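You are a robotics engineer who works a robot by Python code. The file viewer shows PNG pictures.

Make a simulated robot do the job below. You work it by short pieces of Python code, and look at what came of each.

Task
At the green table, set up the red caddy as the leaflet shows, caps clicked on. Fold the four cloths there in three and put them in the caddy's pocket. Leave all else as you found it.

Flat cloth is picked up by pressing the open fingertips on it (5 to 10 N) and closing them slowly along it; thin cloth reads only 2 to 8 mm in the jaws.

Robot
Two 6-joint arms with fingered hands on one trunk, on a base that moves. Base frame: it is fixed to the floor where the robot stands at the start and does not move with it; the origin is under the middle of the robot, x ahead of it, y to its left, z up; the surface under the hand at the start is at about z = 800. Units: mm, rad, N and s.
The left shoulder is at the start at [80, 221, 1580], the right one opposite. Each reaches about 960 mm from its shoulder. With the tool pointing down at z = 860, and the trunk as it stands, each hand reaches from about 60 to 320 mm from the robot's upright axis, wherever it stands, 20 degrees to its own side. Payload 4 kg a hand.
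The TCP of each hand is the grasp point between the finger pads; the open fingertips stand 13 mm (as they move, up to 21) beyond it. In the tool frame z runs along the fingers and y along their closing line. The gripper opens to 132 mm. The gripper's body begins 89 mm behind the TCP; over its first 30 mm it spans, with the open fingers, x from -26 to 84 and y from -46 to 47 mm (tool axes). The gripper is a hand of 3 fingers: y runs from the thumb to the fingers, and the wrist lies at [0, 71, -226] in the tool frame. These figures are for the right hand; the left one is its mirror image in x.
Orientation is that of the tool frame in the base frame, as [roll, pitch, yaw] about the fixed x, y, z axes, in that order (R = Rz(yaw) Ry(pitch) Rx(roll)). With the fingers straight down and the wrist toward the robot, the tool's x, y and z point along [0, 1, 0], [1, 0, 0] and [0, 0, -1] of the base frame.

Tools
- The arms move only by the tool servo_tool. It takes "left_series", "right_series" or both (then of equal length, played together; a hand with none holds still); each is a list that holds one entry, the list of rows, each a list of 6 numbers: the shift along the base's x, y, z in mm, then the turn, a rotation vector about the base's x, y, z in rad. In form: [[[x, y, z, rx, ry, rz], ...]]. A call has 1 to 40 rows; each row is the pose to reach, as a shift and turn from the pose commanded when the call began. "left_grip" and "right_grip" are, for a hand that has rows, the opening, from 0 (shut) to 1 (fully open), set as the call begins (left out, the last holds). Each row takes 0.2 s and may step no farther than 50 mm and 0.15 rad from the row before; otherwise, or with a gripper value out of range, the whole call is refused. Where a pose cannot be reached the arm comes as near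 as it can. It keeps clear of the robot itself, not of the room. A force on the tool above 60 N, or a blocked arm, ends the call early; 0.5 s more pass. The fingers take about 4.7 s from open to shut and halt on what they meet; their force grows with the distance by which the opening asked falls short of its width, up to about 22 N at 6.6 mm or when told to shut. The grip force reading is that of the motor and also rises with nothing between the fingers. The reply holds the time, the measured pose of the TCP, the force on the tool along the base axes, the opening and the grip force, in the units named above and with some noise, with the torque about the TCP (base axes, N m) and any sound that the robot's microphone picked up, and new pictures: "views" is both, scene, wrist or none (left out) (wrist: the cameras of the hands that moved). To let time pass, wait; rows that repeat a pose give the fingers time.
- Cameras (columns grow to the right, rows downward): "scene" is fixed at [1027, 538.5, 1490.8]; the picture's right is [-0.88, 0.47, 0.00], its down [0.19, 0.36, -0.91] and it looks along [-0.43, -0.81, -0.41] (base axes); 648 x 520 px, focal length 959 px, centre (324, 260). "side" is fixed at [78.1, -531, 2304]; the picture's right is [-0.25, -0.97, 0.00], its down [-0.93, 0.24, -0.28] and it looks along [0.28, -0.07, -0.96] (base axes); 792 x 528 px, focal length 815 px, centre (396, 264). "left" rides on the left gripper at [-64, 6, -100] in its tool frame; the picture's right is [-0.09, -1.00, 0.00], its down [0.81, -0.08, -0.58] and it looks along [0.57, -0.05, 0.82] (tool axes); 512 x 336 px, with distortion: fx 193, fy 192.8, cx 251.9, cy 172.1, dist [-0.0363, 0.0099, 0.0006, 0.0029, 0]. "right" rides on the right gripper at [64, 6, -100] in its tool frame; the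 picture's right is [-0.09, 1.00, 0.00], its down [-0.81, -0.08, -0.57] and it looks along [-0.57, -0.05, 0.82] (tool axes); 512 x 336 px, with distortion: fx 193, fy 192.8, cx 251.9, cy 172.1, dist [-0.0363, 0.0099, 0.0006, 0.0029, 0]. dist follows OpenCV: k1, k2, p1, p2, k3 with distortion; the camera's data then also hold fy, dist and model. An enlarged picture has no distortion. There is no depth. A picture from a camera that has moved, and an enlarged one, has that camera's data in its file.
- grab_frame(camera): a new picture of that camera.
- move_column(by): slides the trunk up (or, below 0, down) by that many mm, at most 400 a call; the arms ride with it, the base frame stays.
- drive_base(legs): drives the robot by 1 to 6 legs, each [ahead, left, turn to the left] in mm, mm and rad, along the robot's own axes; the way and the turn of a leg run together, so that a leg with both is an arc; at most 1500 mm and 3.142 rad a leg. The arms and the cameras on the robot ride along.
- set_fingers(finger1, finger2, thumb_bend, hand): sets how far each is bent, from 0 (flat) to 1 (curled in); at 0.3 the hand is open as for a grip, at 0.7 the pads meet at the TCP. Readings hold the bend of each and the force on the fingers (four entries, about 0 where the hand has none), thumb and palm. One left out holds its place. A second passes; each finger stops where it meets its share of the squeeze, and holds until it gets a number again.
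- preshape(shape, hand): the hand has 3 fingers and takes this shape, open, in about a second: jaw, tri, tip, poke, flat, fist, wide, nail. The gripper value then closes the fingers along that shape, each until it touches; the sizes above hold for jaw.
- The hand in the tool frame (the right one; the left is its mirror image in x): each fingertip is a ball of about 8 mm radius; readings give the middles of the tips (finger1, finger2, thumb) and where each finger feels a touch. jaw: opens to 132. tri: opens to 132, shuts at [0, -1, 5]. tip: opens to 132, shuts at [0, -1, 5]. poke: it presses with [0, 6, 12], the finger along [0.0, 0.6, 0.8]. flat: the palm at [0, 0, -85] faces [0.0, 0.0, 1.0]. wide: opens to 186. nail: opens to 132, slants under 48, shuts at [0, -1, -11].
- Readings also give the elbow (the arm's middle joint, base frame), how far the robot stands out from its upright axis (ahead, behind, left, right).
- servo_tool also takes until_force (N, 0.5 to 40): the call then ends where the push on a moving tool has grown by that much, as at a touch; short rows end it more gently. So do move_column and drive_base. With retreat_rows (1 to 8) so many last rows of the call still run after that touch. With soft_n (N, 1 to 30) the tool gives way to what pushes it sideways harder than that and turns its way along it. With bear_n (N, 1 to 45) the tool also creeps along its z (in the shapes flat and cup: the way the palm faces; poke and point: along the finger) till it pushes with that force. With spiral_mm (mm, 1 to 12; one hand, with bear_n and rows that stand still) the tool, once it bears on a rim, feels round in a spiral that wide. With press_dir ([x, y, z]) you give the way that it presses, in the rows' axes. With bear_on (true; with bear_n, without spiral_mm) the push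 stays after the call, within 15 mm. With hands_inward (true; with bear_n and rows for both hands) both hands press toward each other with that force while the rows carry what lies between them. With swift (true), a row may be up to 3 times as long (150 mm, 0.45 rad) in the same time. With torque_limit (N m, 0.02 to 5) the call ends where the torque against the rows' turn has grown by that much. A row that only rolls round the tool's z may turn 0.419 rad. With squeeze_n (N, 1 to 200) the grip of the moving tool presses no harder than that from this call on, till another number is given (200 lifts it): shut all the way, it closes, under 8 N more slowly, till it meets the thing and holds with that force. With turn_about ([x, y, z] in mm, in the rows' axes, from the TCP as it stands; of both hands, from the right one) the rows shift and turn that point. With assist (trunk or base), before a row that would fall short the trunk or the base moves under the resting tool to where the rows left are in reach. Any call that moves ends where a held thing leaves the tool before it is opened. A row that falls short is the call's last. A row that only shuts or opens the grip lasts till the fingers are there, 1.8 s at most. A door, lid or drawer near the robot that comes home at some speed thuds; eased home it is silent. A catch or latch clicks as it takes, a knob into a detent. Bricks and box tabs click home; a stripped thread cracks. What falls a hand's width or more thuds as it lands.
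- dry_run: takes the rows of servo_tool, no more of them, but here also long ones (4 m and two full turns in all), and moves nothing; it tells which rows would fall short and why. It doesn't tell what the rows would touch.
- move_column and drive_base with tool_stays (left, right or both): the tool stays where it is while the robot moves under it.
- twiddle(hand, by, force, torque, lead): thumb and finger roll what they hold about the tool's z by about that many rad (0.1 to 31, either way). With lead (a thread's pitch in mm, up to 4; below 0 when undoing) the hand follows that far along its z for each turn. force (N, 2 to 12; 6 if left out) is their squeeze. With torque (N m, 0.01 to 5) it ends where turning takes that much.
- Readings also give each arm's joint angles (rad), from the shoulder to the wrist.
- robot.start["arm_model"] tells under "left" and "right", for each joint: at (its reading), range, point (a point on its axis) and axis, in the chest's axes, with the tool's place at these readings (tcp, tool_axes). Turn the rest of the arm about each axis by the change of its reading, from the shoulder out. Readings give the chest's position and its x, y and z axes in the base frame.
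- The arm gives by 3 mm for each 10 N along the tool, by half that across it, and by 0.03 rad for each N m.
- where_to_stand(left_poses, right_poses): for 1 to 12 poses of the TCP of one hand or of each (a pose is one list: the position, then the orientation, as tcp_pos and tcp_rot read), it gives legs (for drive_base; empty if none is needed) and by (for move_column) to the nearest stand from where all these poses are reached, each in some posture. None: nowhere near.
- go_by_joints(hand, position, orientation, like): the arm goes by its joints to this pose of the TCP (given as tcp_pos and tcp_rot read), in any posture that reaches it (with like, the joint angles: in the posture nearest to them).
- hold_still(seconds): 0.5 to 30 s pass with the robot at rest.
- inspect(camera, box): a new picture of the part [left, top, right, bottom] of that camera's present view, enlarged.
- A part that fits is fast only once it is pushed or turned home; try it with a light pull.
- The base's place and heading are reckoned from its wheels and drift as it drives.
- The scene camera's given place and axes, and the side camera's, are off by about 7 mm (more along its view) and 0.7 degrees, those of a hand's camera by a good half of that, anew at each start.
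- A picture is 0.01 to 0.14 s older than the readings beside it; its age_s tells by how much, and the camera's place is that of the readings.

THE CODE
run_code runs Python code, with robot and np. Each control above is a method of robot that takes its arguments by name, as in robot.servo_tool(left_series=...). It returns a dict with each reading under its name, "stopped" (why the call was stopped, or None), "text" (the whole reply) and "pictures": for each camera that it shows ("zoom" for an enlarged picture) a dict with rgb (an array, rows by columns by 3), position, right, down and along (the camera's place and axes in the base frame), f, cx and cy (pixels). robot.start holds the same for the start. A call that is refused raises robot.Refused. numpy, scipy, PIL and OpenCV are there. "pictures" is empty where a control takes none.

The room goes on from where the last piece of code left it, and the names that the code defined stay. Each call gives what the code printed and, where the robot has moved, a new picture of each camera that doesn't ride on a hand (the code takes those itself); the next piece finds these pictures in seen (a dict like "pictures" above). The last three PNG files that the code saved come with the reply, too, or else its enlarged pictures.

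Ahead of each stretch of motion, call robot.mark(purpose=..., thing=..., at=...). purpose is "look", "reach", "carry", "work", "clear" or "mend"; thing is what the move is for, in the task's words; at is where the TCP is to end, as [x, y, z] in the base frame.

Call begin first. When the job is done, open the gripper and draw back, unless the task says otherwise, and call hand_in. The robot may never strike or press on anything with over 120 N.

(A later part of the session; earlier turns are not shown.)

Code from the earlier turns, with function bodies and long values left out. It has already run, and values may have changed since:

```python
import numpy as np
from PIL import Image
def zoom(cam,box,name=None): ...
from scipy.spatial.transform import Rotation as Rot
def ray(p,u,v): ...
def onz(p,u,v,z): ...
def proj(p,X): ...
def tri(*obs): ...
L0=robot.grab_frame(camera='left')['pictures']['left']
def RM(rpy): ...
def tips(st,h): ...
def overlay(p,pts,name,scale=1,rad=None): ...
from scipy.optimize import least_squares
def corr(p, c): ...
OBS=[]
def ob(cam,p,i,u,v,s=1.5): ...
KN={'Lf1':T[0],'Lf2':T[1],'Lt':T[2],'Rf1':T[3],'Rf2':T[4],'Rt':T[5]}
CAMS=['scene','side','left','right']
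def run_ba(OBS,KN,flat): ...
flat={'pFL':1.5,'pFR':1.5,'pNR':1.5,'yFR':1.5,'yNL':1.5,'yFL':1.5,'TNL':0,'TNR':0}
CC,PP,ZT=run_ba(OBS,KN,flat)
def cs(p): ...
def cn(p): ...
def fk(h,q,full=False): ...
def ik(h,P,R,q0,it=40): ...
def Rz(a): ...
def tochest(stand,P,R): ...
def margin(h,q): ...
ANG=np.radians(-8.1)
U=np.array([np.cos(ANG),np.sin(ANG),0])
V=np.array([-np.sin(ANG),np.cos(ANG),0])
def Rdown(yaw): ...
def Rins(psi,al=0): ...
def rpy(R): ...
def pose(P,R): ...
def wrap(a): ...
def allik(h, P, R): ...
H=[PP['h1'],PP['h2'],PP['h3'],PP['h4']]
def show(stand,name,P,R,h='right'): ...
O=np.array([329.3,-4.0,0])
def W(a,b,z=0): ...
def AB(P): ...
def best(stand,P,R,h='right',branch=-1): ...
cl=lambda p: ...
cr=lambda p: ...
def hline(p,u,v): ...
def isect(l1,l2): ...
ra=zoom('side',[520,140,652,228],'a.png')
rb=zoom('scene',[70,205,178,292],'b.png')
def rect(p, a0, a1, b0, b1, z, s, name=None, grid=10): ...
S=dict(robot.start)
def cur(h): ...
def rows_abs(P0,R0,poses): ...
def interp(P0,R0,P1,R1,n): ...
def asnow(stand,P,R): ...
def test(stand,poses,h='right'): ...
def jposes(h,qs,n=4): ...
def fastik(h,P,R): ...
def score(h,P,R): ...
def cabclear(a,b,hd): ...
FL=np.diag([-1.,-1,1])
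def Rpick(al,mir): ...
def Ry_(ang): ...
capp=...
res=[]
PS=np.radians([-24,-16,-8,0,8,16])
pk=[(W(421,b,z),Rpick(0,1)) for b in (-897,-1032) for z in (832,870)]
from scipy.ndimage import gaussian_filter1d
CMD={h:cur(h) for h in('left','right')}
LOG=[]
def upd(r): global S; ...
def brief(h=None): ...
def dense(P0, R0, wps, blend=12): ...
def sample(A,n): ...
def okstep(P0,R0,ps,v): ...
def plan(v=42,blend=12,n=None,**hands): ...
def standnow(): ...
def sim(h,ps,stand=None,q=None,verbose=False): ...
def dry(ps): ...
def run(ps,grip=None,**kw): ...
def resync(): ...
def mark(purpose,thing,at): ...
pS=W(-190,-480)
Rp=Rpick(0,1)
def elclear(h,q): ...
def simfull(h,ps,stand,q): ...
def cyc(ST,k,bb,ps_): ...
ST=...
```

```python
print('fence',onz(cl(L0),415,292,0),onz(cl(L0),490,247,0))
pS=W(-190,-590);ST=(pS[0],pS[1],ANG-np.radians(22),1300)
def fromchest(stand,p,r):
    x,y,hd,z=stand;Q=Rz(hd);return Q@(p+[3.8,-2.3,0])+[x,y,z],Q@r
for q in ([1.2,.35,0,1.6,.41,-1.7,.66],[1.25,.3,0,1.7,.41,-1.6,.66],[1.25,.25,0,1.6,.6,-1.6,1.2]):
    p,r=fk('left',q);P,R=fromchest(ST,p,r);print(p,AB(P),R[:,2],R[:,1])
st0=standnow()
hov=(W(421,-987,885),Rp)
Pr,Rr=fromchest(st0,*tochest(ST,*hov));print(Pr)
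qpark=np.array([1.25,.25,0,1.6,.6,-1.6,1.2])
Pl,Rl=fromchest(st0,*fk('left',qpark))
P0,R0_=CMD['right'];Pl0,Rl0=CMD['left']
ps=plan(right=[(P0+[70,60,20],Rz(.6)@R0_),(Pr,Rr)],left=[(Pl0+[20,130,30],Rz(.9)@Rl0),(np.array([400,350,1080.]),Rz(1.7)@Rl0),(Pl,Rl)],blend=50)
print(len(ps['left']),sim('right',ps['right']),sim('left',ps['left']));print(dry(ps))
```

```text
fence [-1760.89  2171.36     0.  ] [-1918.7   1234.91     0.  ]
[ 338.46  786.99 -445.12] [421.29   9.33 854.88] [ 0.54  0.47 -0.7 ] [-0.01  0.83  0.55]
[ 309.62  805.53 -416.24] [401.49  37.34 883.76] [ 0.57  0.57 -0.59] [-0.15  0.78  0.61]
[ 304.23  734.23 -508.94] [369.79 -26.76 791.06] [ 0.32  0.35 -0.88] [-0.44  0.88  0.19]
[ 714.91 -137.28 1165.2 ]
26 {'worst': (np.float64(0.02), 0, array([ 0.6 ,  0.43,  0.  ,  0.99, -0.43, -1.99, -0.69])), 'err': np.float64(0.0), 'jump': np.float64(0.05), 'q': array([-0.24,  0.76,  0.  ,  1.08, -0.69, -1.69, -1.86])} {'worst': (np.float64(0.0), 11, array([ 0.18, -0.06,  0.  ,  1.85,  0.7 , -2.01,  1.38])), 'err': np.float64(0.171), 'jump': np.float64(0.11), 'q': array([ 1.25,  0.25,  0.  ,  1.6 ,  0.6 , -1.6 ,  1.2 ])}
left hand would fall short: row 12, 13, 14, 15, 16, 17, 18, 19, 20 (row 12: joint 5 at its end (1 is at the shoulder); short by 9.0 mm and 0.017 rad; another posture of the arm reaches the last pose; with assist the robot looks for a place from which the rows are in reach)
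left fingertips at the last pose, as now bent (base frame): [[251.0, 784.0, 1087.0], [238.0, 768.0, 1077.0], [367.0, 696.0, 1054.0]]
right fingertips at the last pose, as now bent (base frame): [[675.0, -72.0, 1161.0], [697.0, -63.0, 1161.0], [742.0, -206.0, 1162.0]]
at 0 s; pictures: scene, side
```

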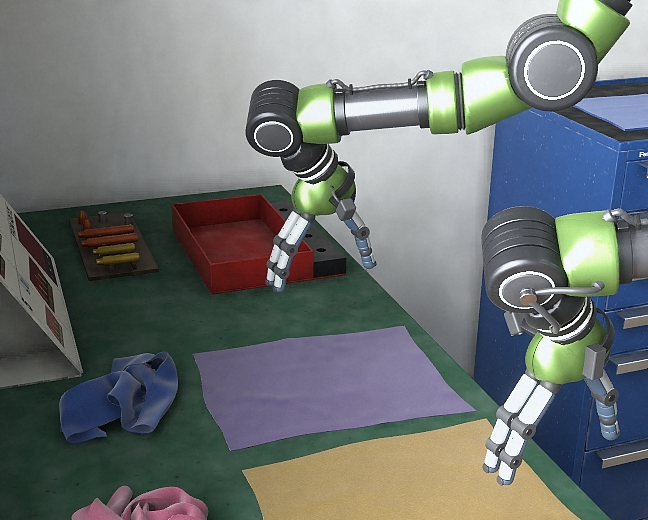

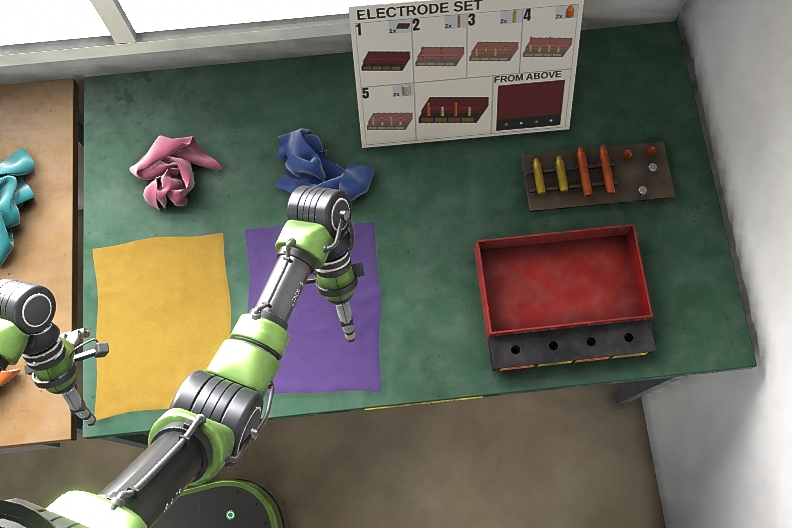

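```python
for q in ([1.4,.1,0,2.15,.5,-1.7,.9],[1.4,.15,0,2.2,.6,-1.7,1.0],[1.5,.15,0,2.25,.7,-1.75,1.1],[1.3,.2,0,2.25,.5,-1.8,.8]):
    p,r=fk('left',q);P,R=fromchest(ST,p,r);print(p,AB(P),R[:,2],R[:,1])
def jwps(h,qa,qb,n=16,stand=None):
    stand=stand or standnow()
    return [fromchest(stand,*fk(h,np.array(qa)*(1-t)+np.array(qb)*t)) for t in np.linspace(0,1,n+1)[1:]]
qpark=np.array([1.5,.15,0,2.25,.7,-1.75,1.1])
ps=plan(right=[(P0+[70,60,20],Rz(.6)@R0_),(Pr,Rr)],left=jwps('left',S['left_joint angles'],qpark),blend=30,v=48)
print(len(ps['left']),sim('right',ps['right']),sim('left',ps['left']));print(dry(ps))
print(np.array([p for p,_ in ps['left']])[::3])
```

```text
[ 211.55  738.83 -346.3 ] [285.58  12.22 953.7 ] [ 0.49  0.67 -0.56] [-0.43  0.74  0.52]
[ 230.1   741.89 -299.31] [ 303.93    8.11 1000.69] [ 0.56  0.65 -0.52] [-0.49  0.76  0.43]
[ 194.47  733.04 -287.84] [ 267.57   13.25 1012.16] [ 0.53  0.64 -0.56] [-0.56  0.76  0.33]
[ 272.13  733.27 -258.75] [ 339.67  -15.62 1041.25] [ 0.65  0.63 -0.41] [-0.3   0.72  0.63]
26 {'worst': (np.float64(0.02), 0, array([ 0.6 ,  0.43,  0.  ,  0.99, -0.43, -1.99, -0.69])), 'err': np.float64(0.0), 'jump': np.float64(0.05), 'q': array([-0.24,  0.76,  0.  ,  1.08, -0.69, -1.69, -1.86])} {'worst': (np.float64(0.03), 0, array([-0.57,  0.33,  0.  ,  1.1 ,  0.42, -1.97,  0.67])), 'err': np.float64(0.0), 'jump': np.float64(0.1), 'q': array([ 1.5 ,  0.15,  0.  ,  2.25,  0.7 , -1.75,  1.1 ])}
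every row is in reach
left fingertips at the last pose, as now bent (base frame): [[137.0, 769.0, 1324.0], [126.0, 759.0, 1306.0], [261.0, 708.0, 1266.0]]
right fingertips at the last pose, as now bent (base frame): [[675.0, -72.0, 1161.0], [697.0, -63.0, 1161.0], [742.0, -206.0, 1162.0]]
[[ 424.8   -48.95  924.39]
 [ 513.8    41.59  961.71]
 [ 573.15  158.45 1002.39]
 [ 593.41  285.87 1045.44]
 [ 575.47  413.09 1090.7 ]
 [ 521.64  530.08 1138.07]
 [ 436.67  626.93 1187.14]
 [ 328.83  694.87 1237.12]
 [ 212.68  728.66 1285.62]]
at 0 s; pictures: scene, side
```

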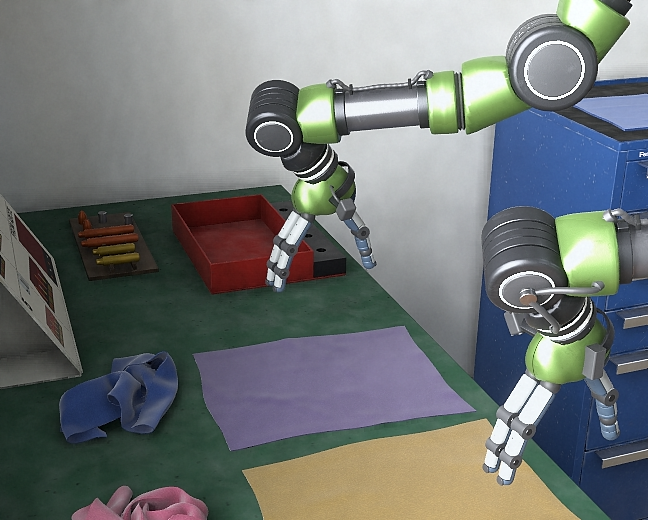

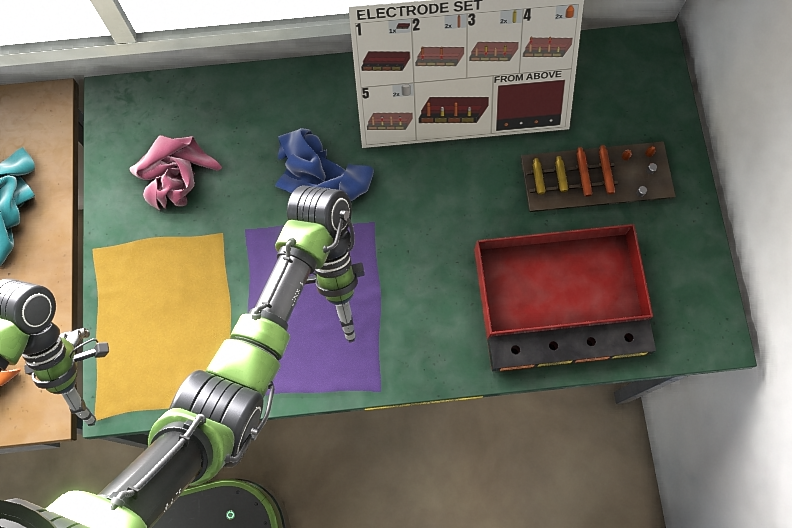

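```python
n1=zoom('left',[0,170,260,336],'a.png')
for uv in [(0,262),(78,268),(78,322),(0,318),(200,320),(0,330)]: print(uv,onz(cl(L0),*uv,800),onz(cl(L0),*uv,900))
```

```text
(0, 262) [938.57 316.84 800.  ] [703.88 115.56 900.  ]
(78, 268) [773.19 325.87 800.  ] [612.69 120.54 900.  ]
(78, 322) [932.15 692.09 800.  ] [700.34 322.47 900.  ]
(0, 318) [1166.94  672.85  800.  ] [829.8  311.86 900.  ]
(200, 320) [515.68 617.66 800.  ] [470.7  281.43 900.  ]
(0, 330) [1244.9   795.22  800.  ] [872.79 379.33 900.  ]
at 0 s; pictures: a.png
```

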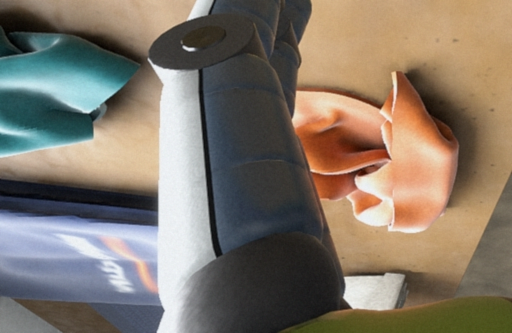

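```python
mark('reach','orange rod',W(421,-987,885))
run(ps,grip={'right':30/132})
brief()
x,y,hd=S['robot x, y, heading'];th=ST[2]-hd
d=Rz(-hd-th/2)@np.array([ST[0]-x,ST[1]-y,0])/np.sinc(th/2/np.pi)
print(d,th)
upd(robot.drive_base(legs=[[float(d[0]),float(d[1]),float(th)]]));resync();brief();print(S['robot x, y, heading'],ST,S['chest position'],S['chest axes'])
```

```text
t=6.5 stop=None
left: ab=[-236.51  710.77 1293.  ] F=[0.3, -1.3, -0.6] M=[0.19, -0.01, 0.14] w=131.9 gf=0.0 ff=[0.0, 0.1, 0.0, 0.0, 0.1, 0.0] tips=[[-12.2, 73.4, 4.6], [12.5, 74.1, 5.0], [0.2, -75.1, 4.0]] q=[1.517, 0.152, 0.0, 2.251, 0.716, -1.758, 1.096]
right: ab=[ 399.31  -76.1  1166.3 ] F=[-0.1, -0.3, 0.2] M=[0.04, 0.0, 0.01] w=31.0 gf=0.0 ff=[0.0, 0.0, 0.1, 0.1, 0.0, 0.0] tips=[[12.5, 21.8, 5.1], [-12.2, 22.4, 4.6], [-0.3, -23.6, 4.0]] q=[-0.243, 0.756, 0.0, 1.103, -0.696, -1.702, -1.868]
[ 204.37 -533.7     0.  ] -0.5273441048502931
t=10.3 stop=None
left: ab=[ 265.15    0.67 1293.7 ] F=[-1.1, -0.7, -0.6] M=[0.09, -0.18, 0.01] w=131.9 gf=0.1 ff=[0.0, 0.1, 0.0, 0.1, 0.0, 0.0] tips=[[-12.2, 73.4, 4.6], [12.5, 74.1, 5.0], [0.2, -75.1, 4.0]] q=[1.517, 0.15, 0.0, 2.253, 0.716, -1.758, 1.098]
right: ab=[  400.91 -1002.21  1166.  ] F=[-0.3, 0.0, 0.0] M=[-0.01, -0.04, 0.01] w=31.0 gf=0.1 ff=[0.1, 0.0, 0.1, 0.0, 0.0, 0.0] tips=[[12.5, 21.8, 5.1], [-12.2, 22.4, 4.6], [-0.3, -23.6, 4.0]] q=[-0.239, 0.75, 0.0, 1.112, -0.695, -1.7, -1.869]
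[43.6, -565.2, -0.541] (np.float64(58.063778190680324), np.float64(-561.3427239846282), np.float64(-0.5253441048502931), 1300) [49.1, -566.6, 1580.2] [[0.8554, -0.518, -0.0027], [0.518, 0.8554, -0.0001], [0.0024, -0.0013, 1.0]]
at 10 s; pictures: scene, side
```

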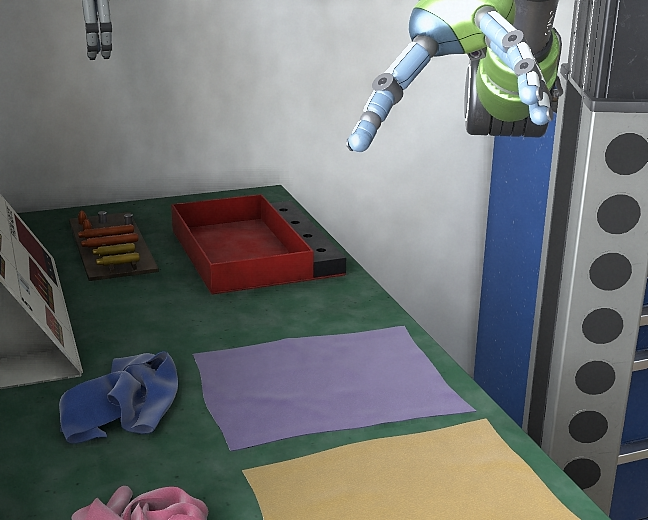

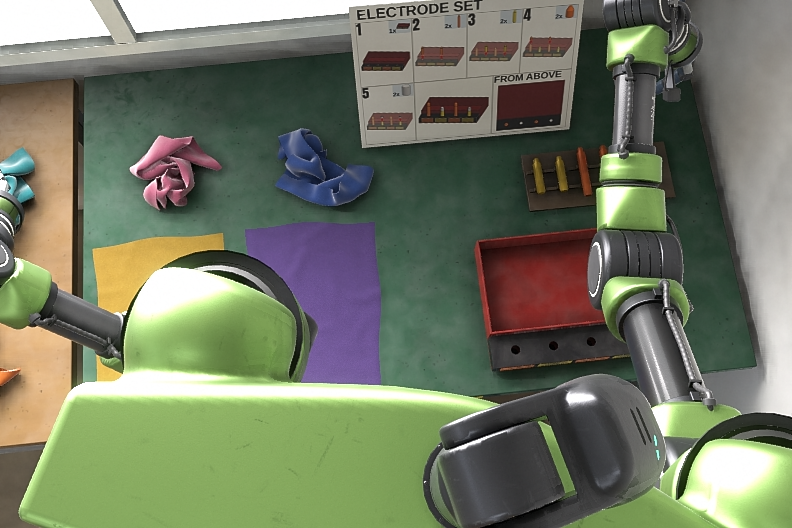

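```python
def grab(c): return robot.grab_frame(camera=c)['pictures'][c]
def boxat(p,pts,pad=10):
    uv=np.array([proj(p,X) for X in pts]);Hh,Ww=p['rgb'].shape[:2]
    lo=uv.min(0)-pad;hi=uv.max(0)+pad
    return [float(max(0,lo[0])),float(max(0,lo[1])),float(min(Ww,hi[0])),float(min(Hh,hi[1]))]
def save(ims,name,scale=1,axis=1):
    ims=[i['rgb'] if isinstance(i,dict) else i for i in ims]
    m=max(i.shape[1-axis] for i in ims)
    ims=[np.pad(i,((0,m-i.shape[0]),(0,0),(0,0))) if axis==1 else np.pad(i,((0,0),(0,m-i.shape[1]),(0,0))) for i in ims]
    I=Image.fromarray(np.concatenate(ims,axis));I.resize((int(I.width*scale),int(I.height*scale)),Image.LANCZOS).save(name)
hA=grab('right');SA=dict(S)
hA1=zoom('right',boxat(hA,[PP[k] for k in('tFL','tFR','tNL','tNR')],8))
hA2=zoom('right',boxat(hA,[PP[k] for k in('cFL','cFR','cNL','cNR','bNL','h4')],8))
sA1=zoom('scene',[45,0,153,87]);sA2=zoom('scene',[330,70,438,157])
mark('reach','orange rod',CMD['right'][0]-[0,0,280])
upd(robot.move_column(by=-280));resync();brief()
hB=grab('right');SB=dict(S)
save([hA,hB],'a.png',1.5);save([hA1,hA2],'b.png',1.5);save([sA1,sA2],'c.png')
```

```text
t=14.4 stop=None
left: ab=[ 264.95    2.05 1013.3 ] F=[-0.9, -0.5, -0.2] M=[0.05, -0.13, 0.02] w=131.9 gf=0.1 ff=[0.1, 0.1, 0.0, 0.0, 0.0, 0.0] tips=[[-12.2, 73.4, 4.6], [12.5, 74.1, 5.0], [0.2, -75.1, 4.0]] q=[1.513, 0.152, 0.0, 2.253, 0.714, -1.756, 1.1]
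right: ab=[  400.46 -1001.16   887.1 ] F=[-0.4, 0.4, 0.0] M=[-0.07, -0.06, 0.02] w=31.0 gf=0.0 ff=[0.0, 0.1, 0.1, 0.0, 0.0, 0.1] tips=[[12.5, 21.8, 5.1], [-12.2, 22.4, 4.6], [-0.3, -23.6, 4.0]] q=[-0.239, 0.752, 0.0, 1.11, -0.695, -1.7, -1.869]
at 14 s; pictures: scene, side, a.png, b.png, c.png
```

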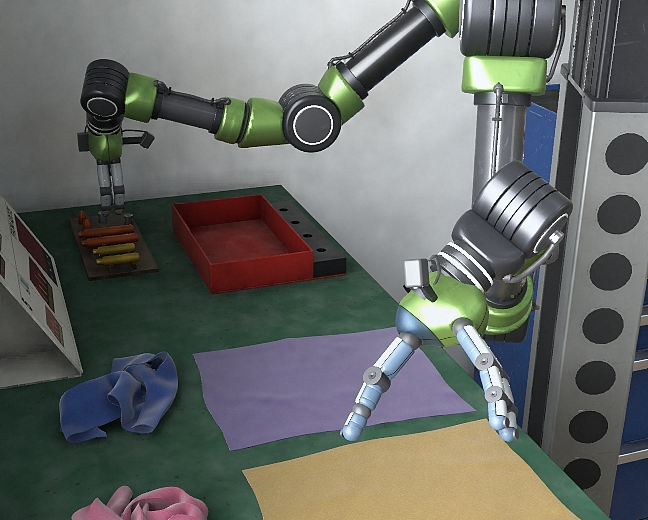

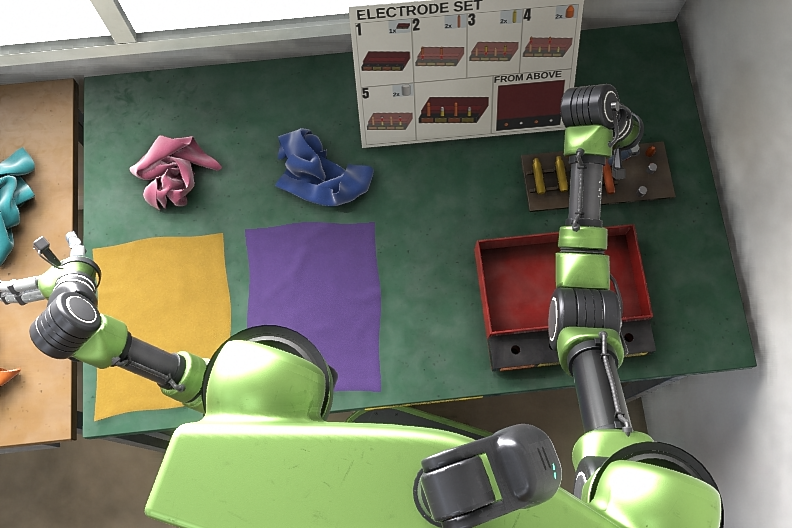

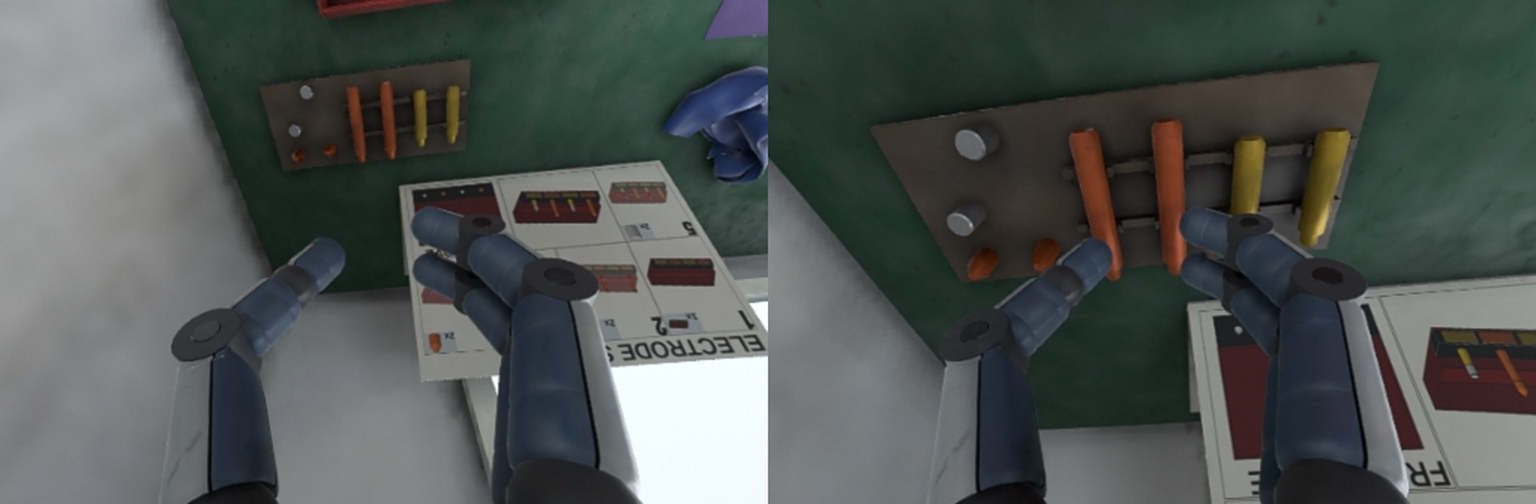

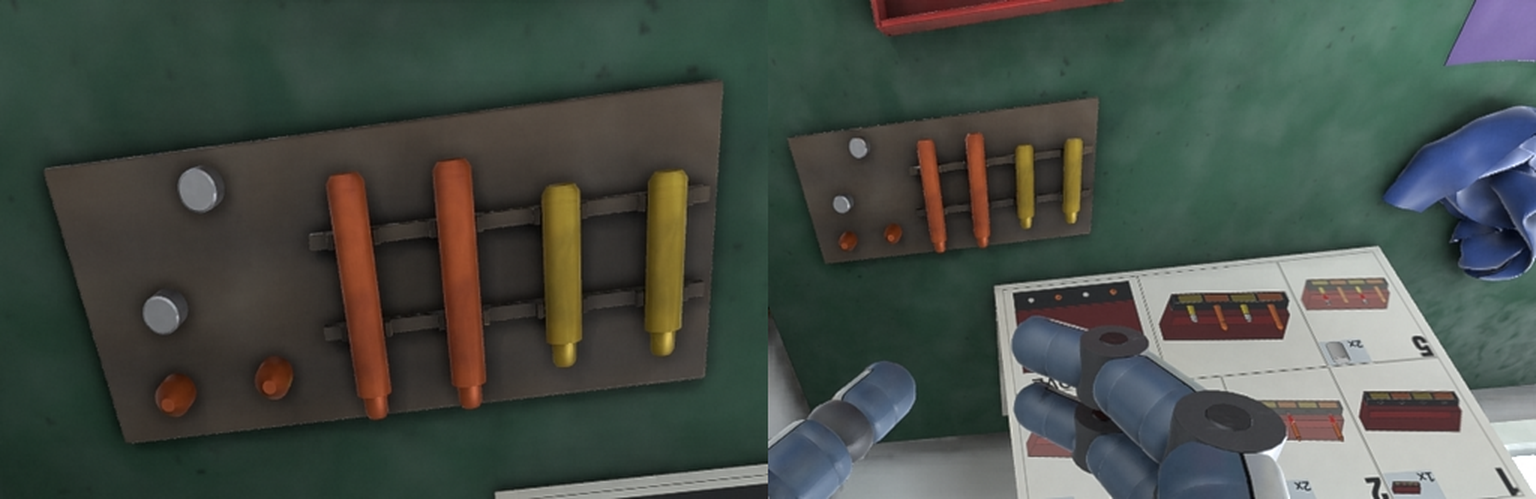

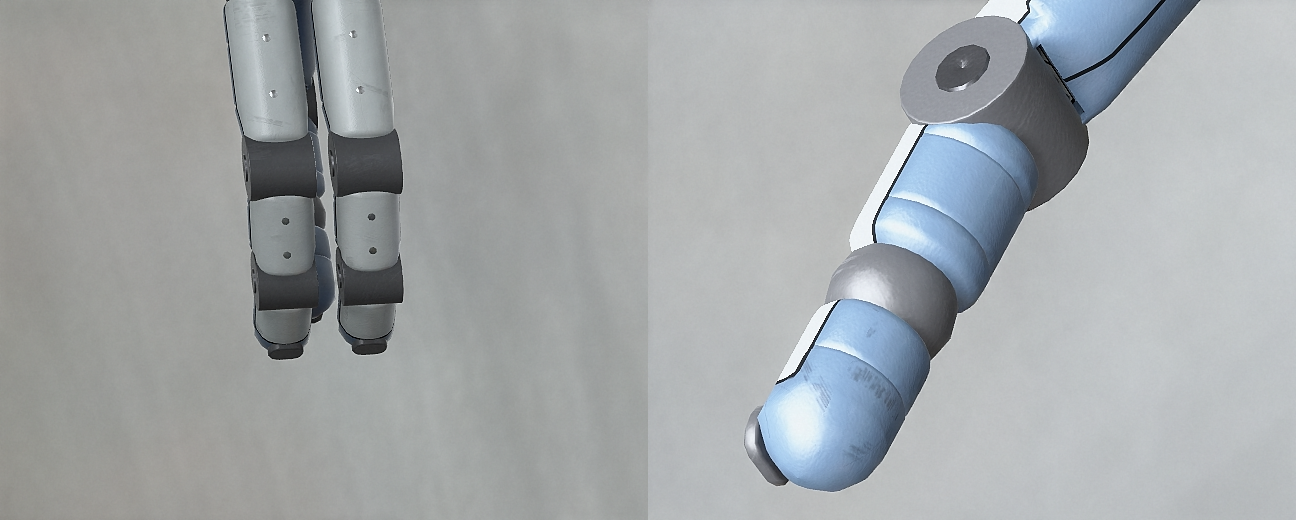

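```python
hB1=zoom('right',[55,30,420,200]);hB2=zoom('right',[160,120,350,230])
sB1=zoom('scene',[60,160,168,247]);sB2=zoom('scene',[330,385,525,455])
save([hB1,hB2],'a.png',2,axis=0);save([hA1],'b.png',2);save([sB1,sB2],'c.png')
for n,p,s_,h in [('sA1',sA1,SA,'right'),('sA2',sA2,SA,'left'),('sB1',sB1,SB,'right'),('sB2',sB2,SB,'left')]: print(n,[proj(cn(p),X) for X in tips(s_,h)])
print([proj(cr(hB2),X)*2+[0,666] for X in tips(SB,'right')])
```

```text
sA1 [array([380.66, 322.78]), array([291.06, 326.24]), array([313.21, 290.38])]
sA2 [array([1205.22,  147.03]), array([1277.64,  277.98]), array([197.13, 435.38])]
sB1 [array([364.08, 300.27]), array([280.66, 308.08]), array([299.46, 251.38])]
sB2 [array([562.82, 261.59]), array([599.64, 303.38]), array([ 81.37, 299.68])]
[array([677.12, 871.43]), array([ 681.63, 1037.72]), array([317.93, 995.09])]
at 14 s; pictures: a.png, b.png, c.png
```

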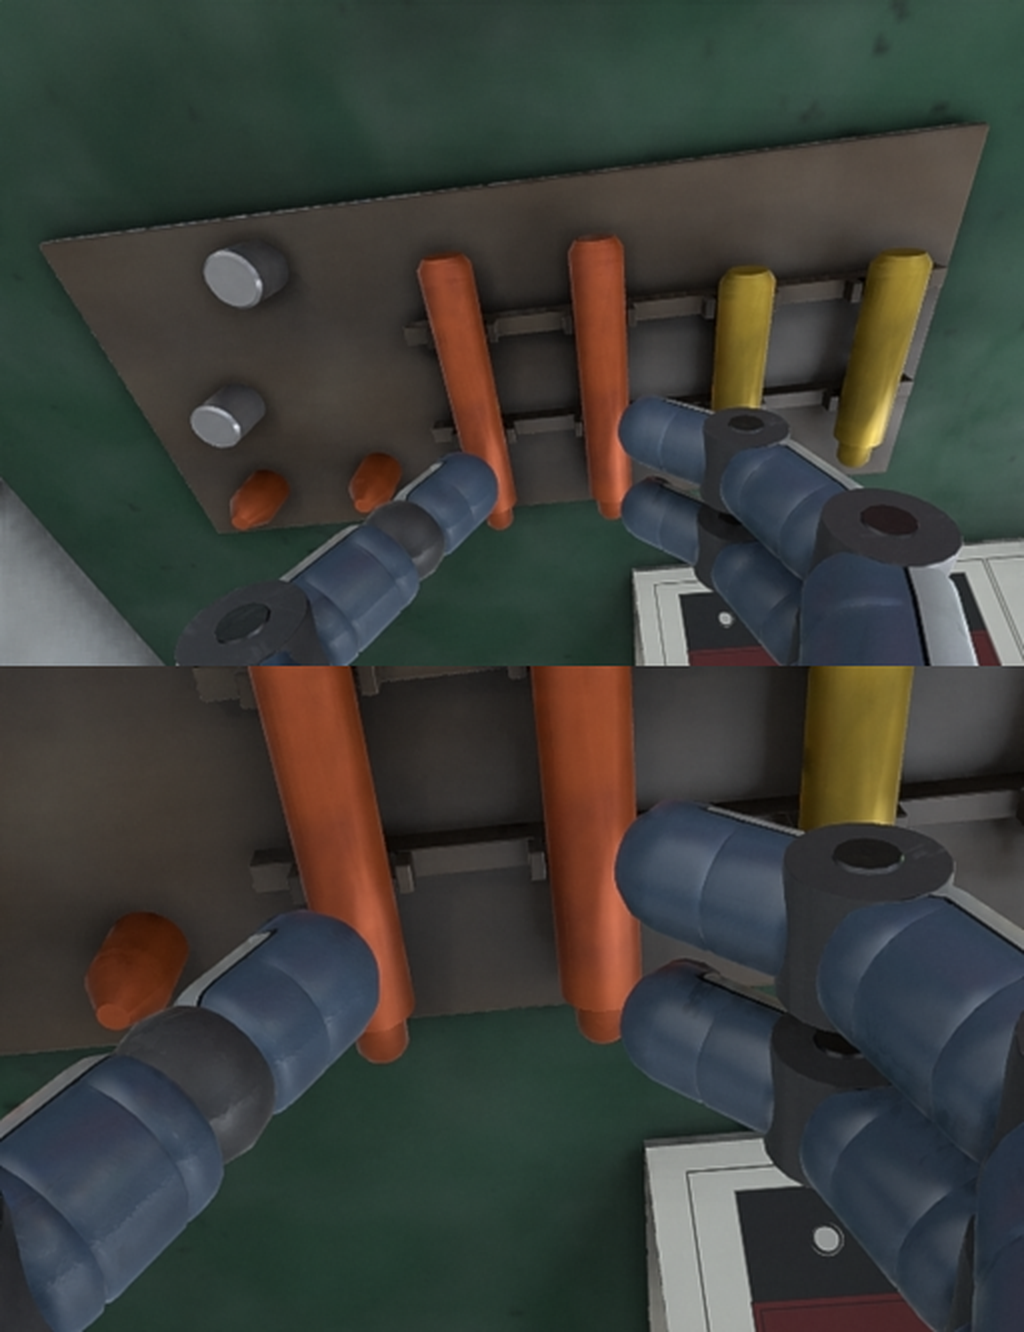

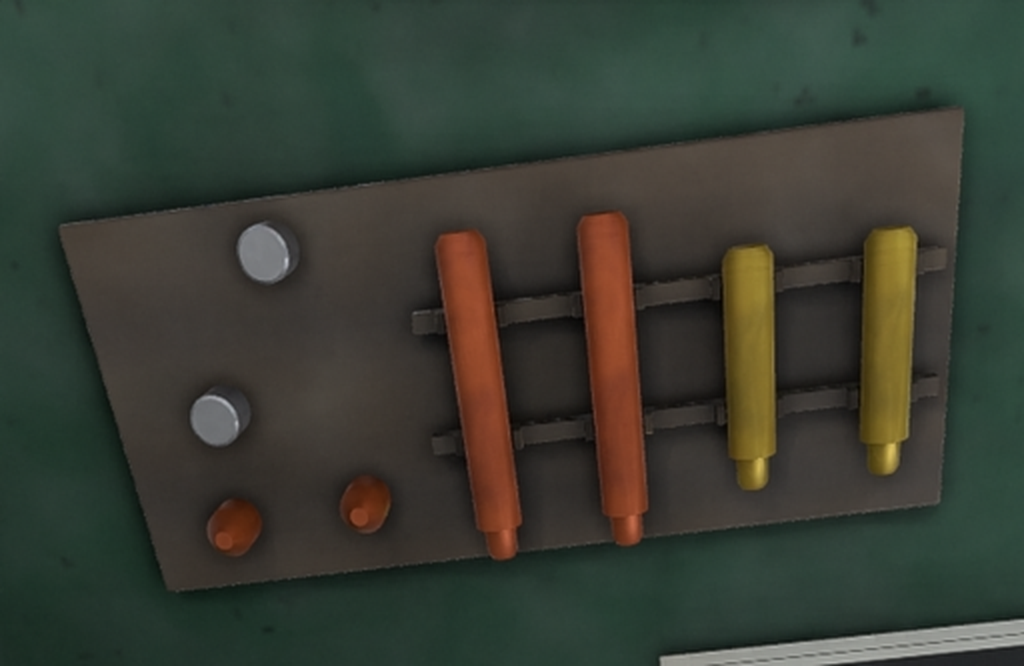

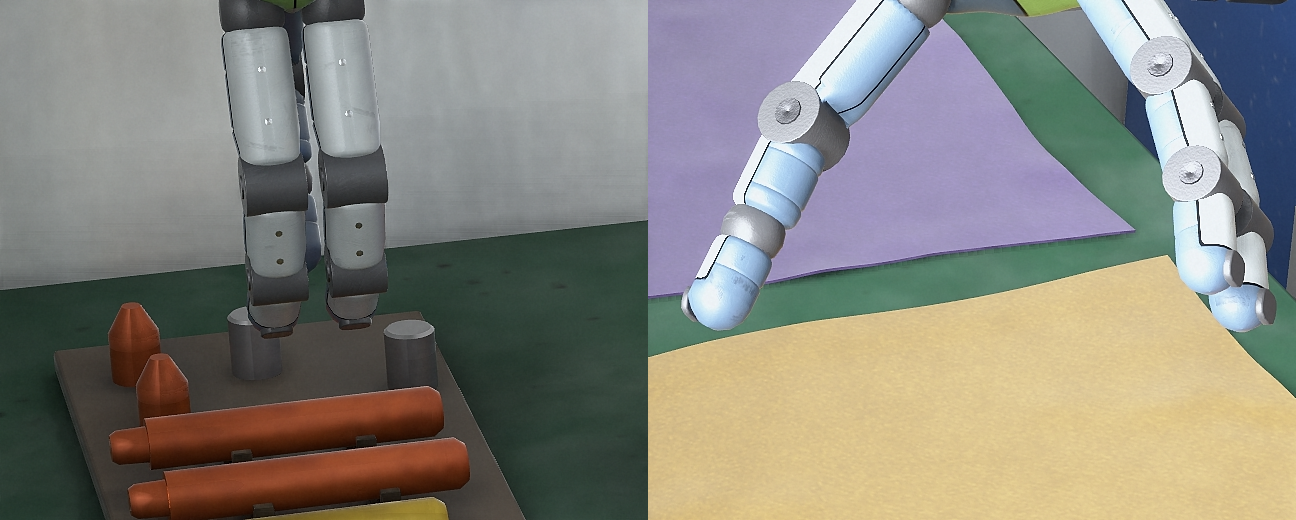

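```python
OBS=[o+(0,) if len(o)==6 else o for o in OBS]
def ob(cam,p,i,u,v,s=1.5,st=1): OBS.append((cam,{a:b for a,b in p.items() if a!='rgb'},i,u,v,s,st))
KS={i:(X,0) for i,X in KN.items()}
for n,s_ in (('A',SA),('B',SB)):
    for h,c in (('left','L'),('right','R')):
        for k,X in zip(('f1','f2','t'),tips(s_,h)): KS[c+k+n]=(X,1)
for i,a,b in [('tNR',(41,243),(60,226)),('tNL',(988,124),(964,107)),('tFR',(217,533),(167,591)),('tFL',(886,471),(939,503)),('gc1',(233,278),(263,252)),('gc2',(215,425),(215,419)),('oc2',(241,521),(224,541)),('oc1',(365,504),(359,516))]:
    ob('right',hB1,i,a[0]/2,a[1]/2,.7);ob('right',hA1,i,b[0]/2,b[1]/2,.7)
ob('right',hA2,'pFR',(1447-768)/1.5,65/1.5,1)
ob('right',hB2,'Rf1B',340,101,2.5);ob('right',hB2,'Rf2B',339,179.5,2.5);ob('right',hB2,'RtB',160,153,2.5)
ob('scene',sA1,'Rf1A',367,326,3);ob('scene',sA1,'Rf2A',282,330,3);ob('scene',sA2,'LtA',183,424,5)
ob('scene',sB1,'Rf1B',353,299,3);ob('scene',sB1,'Rf2B',273,307,3);ob('scene',sB2,'LtB',74,298,3);ob('scene',sB2,'Lf1B',559,263,3);ob('scene',sB2,'Lf2B',592,302,3)
def o2w(t,X,c):  # odometry -> world, t=(dx,dy,dth) about centre c
    return Rz(t[2])@(np.array(X,float)-c)+c+[t[0],t[1],0]
def pic_o2w(p,t,c):
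    q=dict(p);q['position']=o2w(t,p['position'],c)
    for k in('right','down','along'): q[k]=Rz(t[2])@np.array(p[k])
    return q
CEN={0:np.zeros(3),1:np.array([43.6,-565.2,0])}
def run_ba2(ns):
    ids=sorted({o[2] for o in OBS})
    X0=[KS[i][0] if i in KS else PP[i] if i in PP else tri(*[(corr(o[1],CC[o[0]]),o[3],o[4]) for o in OBS if o[2]==i])[0] for i in ids]
    n0=25+3*ns
    x0=np.r_[np.concatenate([CC[c] for c in CAMS]),800,np.zeros(3*ns),np.ravel(X0)]
    def un(x): return {c:x[6*k:6*k+6] for k,c in enumerate(CAMS)},dict(zip(ids,x[n0:].reshape(-1,3))),np.vstack([np.zeros(3),x[25:n0].reshape(-1,3)])
    def f(x):
        C,P,Ts=un(x);r=[];cache={}
        for cam,p,i,u,v,s,k in OBS:
            key=(cam,k,tuple(p['position']),p['f'],p['cx'])
            if key not in cache:
                q=corr(p,C[cam]);cache[key]=pic_o2w(q,Ts[k],CEN[k]) if cam in('left','right') else q
            r+=list((proj(cache[key],P[i])-[u,v])/s)
        for c in CAMS:
            k=1 if c in('scene','side') else .6
            r+=list(C[c][:3]/(np.array([7,7,12])*k))+list(C[c][3:]/(0.012*k))
        for i in ids:
            if i in KS: r+=list((P[i]-o2w(Ts[KS[i][1]],KS[i][0],CEN[KS[i][1]]))/0.7)
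            if i in flat: r.append((P[i][2]-x[24]-flat[i])/0.7)
        return np.array(r)
    s=least_squares(f,x0,loss='soft_l1',x_scale=np.r_[np.tile([1,1,1,.002,.002,.002],4),1,np.tile([1,1,.002],ns),np.ones(len(x0)-n0)],max_nfev=40)
    res=f(s.x)[:2*len(OBS)].reshape(-1,2)
    for o,e in zip(OBS,res):
        if np.linalg.norm(e)>2: print('big',o[0],o[2],e*o[5])
    return (*un(s.x),s.x[24])
PP0=dict(PP)
CC,PP,TS,ZT=run_ba2(1)
print(ZT,TS[1]*[1,1,57.3])
for c in CC: print(c,CC[c][:3],np.degrees(CC[c][3:]))
for i in ['h1','h2','h3','h4','oc1','oc2','gc1','gc2','tFL','tNL','tNR','TNL','TNR']: print(i,AB(PP[i]),PP[i]-PP0[i])
```

```text
big right cNR [-2.05 -0.58]
big side cNL [ 0.53 -6.93]
800.2207538722154 [ 2.11 -3.77  0.19]
scene [ 10.28   4.22 -14.45] [ 0.4   0.76 -0.49]
side [-1.84 -2.23 -7.49] [-0.13 -0.07 -0.16]
left [ 3.3  -2.59 -8.17] [0.01 0.02 0.01]
right [-1.01 -3.83 -6.76] [0.05 0.18 0.25]
h1 [  71.72 -800.71  834.39] [ 0.52 -0.77  0.23]
h2 [  72.03 -870.35  834.97] [ 0.57 -0.83  0.2 ]
h3 [  72.53 -940.48  834.79] [ 0.6  -0.89  0.12]
h4 [   72.83 -1010.83   834.75] [ 0.67 -0.97  0.15]
oc1 [  440.01 -1079.53   833.71] [ 0.93 -0.77  0.18]
oc2 [  443.06 -1128.52   833.43] [ 0.99 -0.99  0.09]
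gc1 [  359.41 -1094.08   828.12] [ 0.59 -0.76  0.37]
gc2 [  405.1  -1122.41   828.18] [ 0.57 -0.85  0.37]
tFL [ 465.42 -872.74  807.24] [0.75 0.26 1.1 ]
tNL [ 346.1  -872.99  807.43] [ 0.55 -0.73  0.24]
tNR [  346.2  -1161.98   807.84] [ 1.01 -0.5   0.26]
TNL [ -0.07  -0.29 800.13] [-0.12 -0.27  0.46]
TNR [    2.17 -1248.54   800.04] [ 1.08 -0.96  0.37]
at 14 s; pictures: none, as the robot has not moved
```

```python
O0,ANG0=O.copy(),ANG
def setframe(t,c):
    global O,U,V,ANG,FT,Rp,H
    FT=(np.array(t,float),np.array(c,float))
    O=w2o(O0);ANG=ANG0-t[2]
    U=np.array([np.cos(ANG),np.sin(ANG),0]);V=np.array([-np.sin(ANG),np.cos(ANG),0])
    Rp=Rpick(0,1);H=[w2o(PP[k]) for k in('h1','h2','h3','h4')]
def w2o(X):
    t,c=FT;return Rz(-t[2])@(np.array(X,float)-c-[t[0],t[1],0])+c
def pic_w2o(p):
    q=dict(p);q['position']=w2o(p['position'])
    for k in('right','down','along'): q[k]=Rz(-FT[0][2])@np.array(p[k])
    return q
cs=lambda p:pic_w2o(corr(p,CC['side']));cn=lambda p:pic_w2o(corr(p,CC['scene']))
setframe(TS[1],CEN[1])
print([AB(h) for h in H])
rect(cr(hB1),345,475,-1150,-870,823.5,4.5,'a.png');rect(cs(ra),345,475,-1150,-870,823.5,4.5,'b.png')
print(tri((cs(ra),77,181),(cn(rb),250,351)),AB(tri((cs(ra),77,181),(cn(rb),250,351))[0]))
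```

```text
[array([  71.72, -800.71,  834.39]), array([  72.03, -870.35,  834.97]), array([  72.53, -940.48,  834.79]), array([   72.83, -1010.83,   834.75])]
(array([ 621.3, -940.9,  821.5]), [0.9, 0.9]) [ 424.65 -887.81  821.5 ]
at 14 s; pictures: a.png, b.png
```

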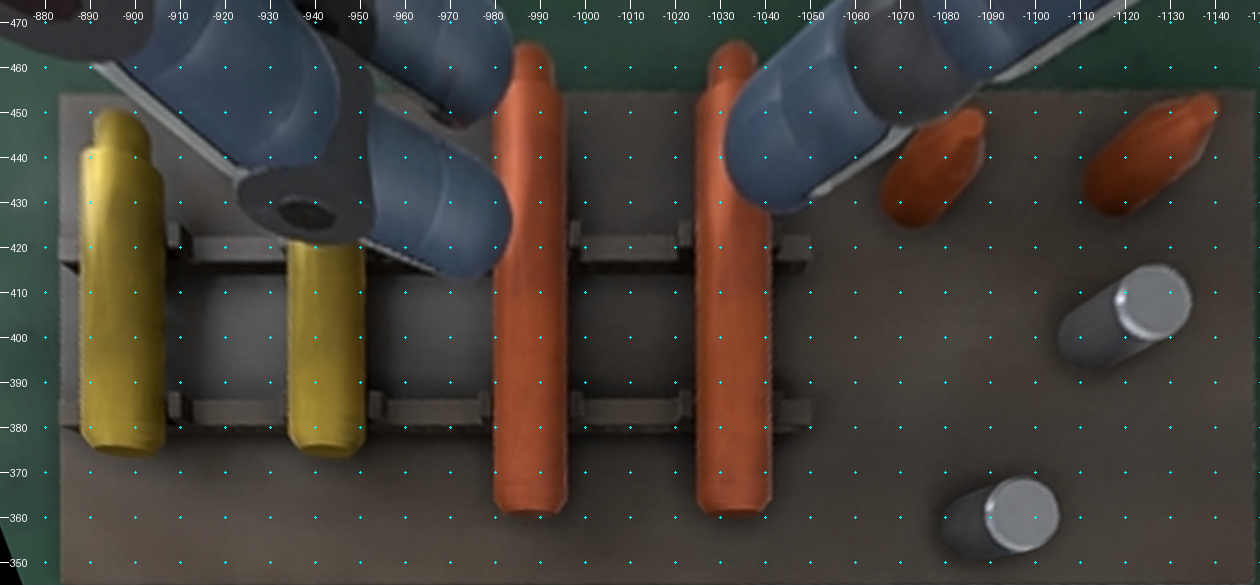

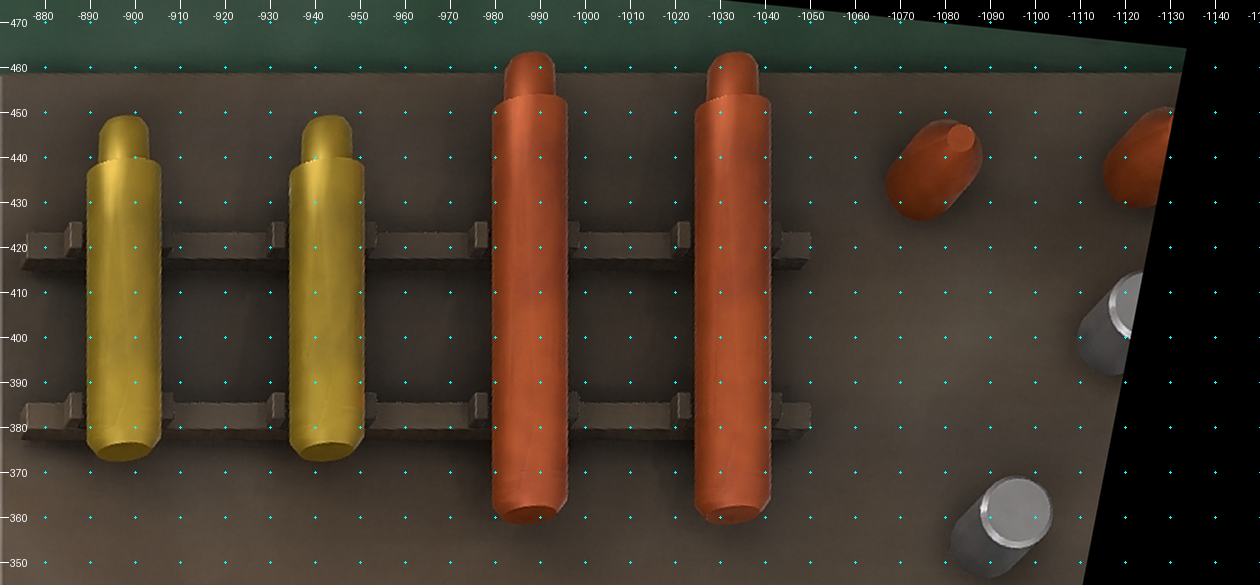

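```python
RB={'y1':-897.7,'y2':-942.7,'o1':-987.7,'o2':-1032.7}
g=W(421,RB['o1']+.6,831.6)
mark('reach','orange rod',g)
run(plan(right=[(g+[0,0,25],Rp),(g,Rp)],v=18),grip={'right':27/132});brief('right')
print('rot err',Rot.from_matrix(cur('right')[1]@Rp.T).as_rotvec()*57.3)
z1=zoom('right',[170,90,330,210]);z2=zoom('scene',[55,185,163,272])
save([z1],'a.png',2);save([z2],'b.png',1.5)
```

```text
t=15.9 stop=None
right: ab=[ 421.18 -986.75  830.7 ] F=[-0.2, 0.1, 0.1] M=[-0.02, -0.04, 0.02] w=26.7 gf=0.0 ff=[0.0, 0.0, 0.0, 0.0, 0.1, 0.1] tips=[[12.2, 21.2, 5.0], [-11.7, 21.2, 5.3], [0.5, -21.9, 4.2]] q=[-0.269, 0.787, 0.0, 0.881, -0.691, -1.564, -1.731]
rot err [-0.01  0.12 -0.23]
at 16 s; pictures: scene, side, a.png, b.png
```

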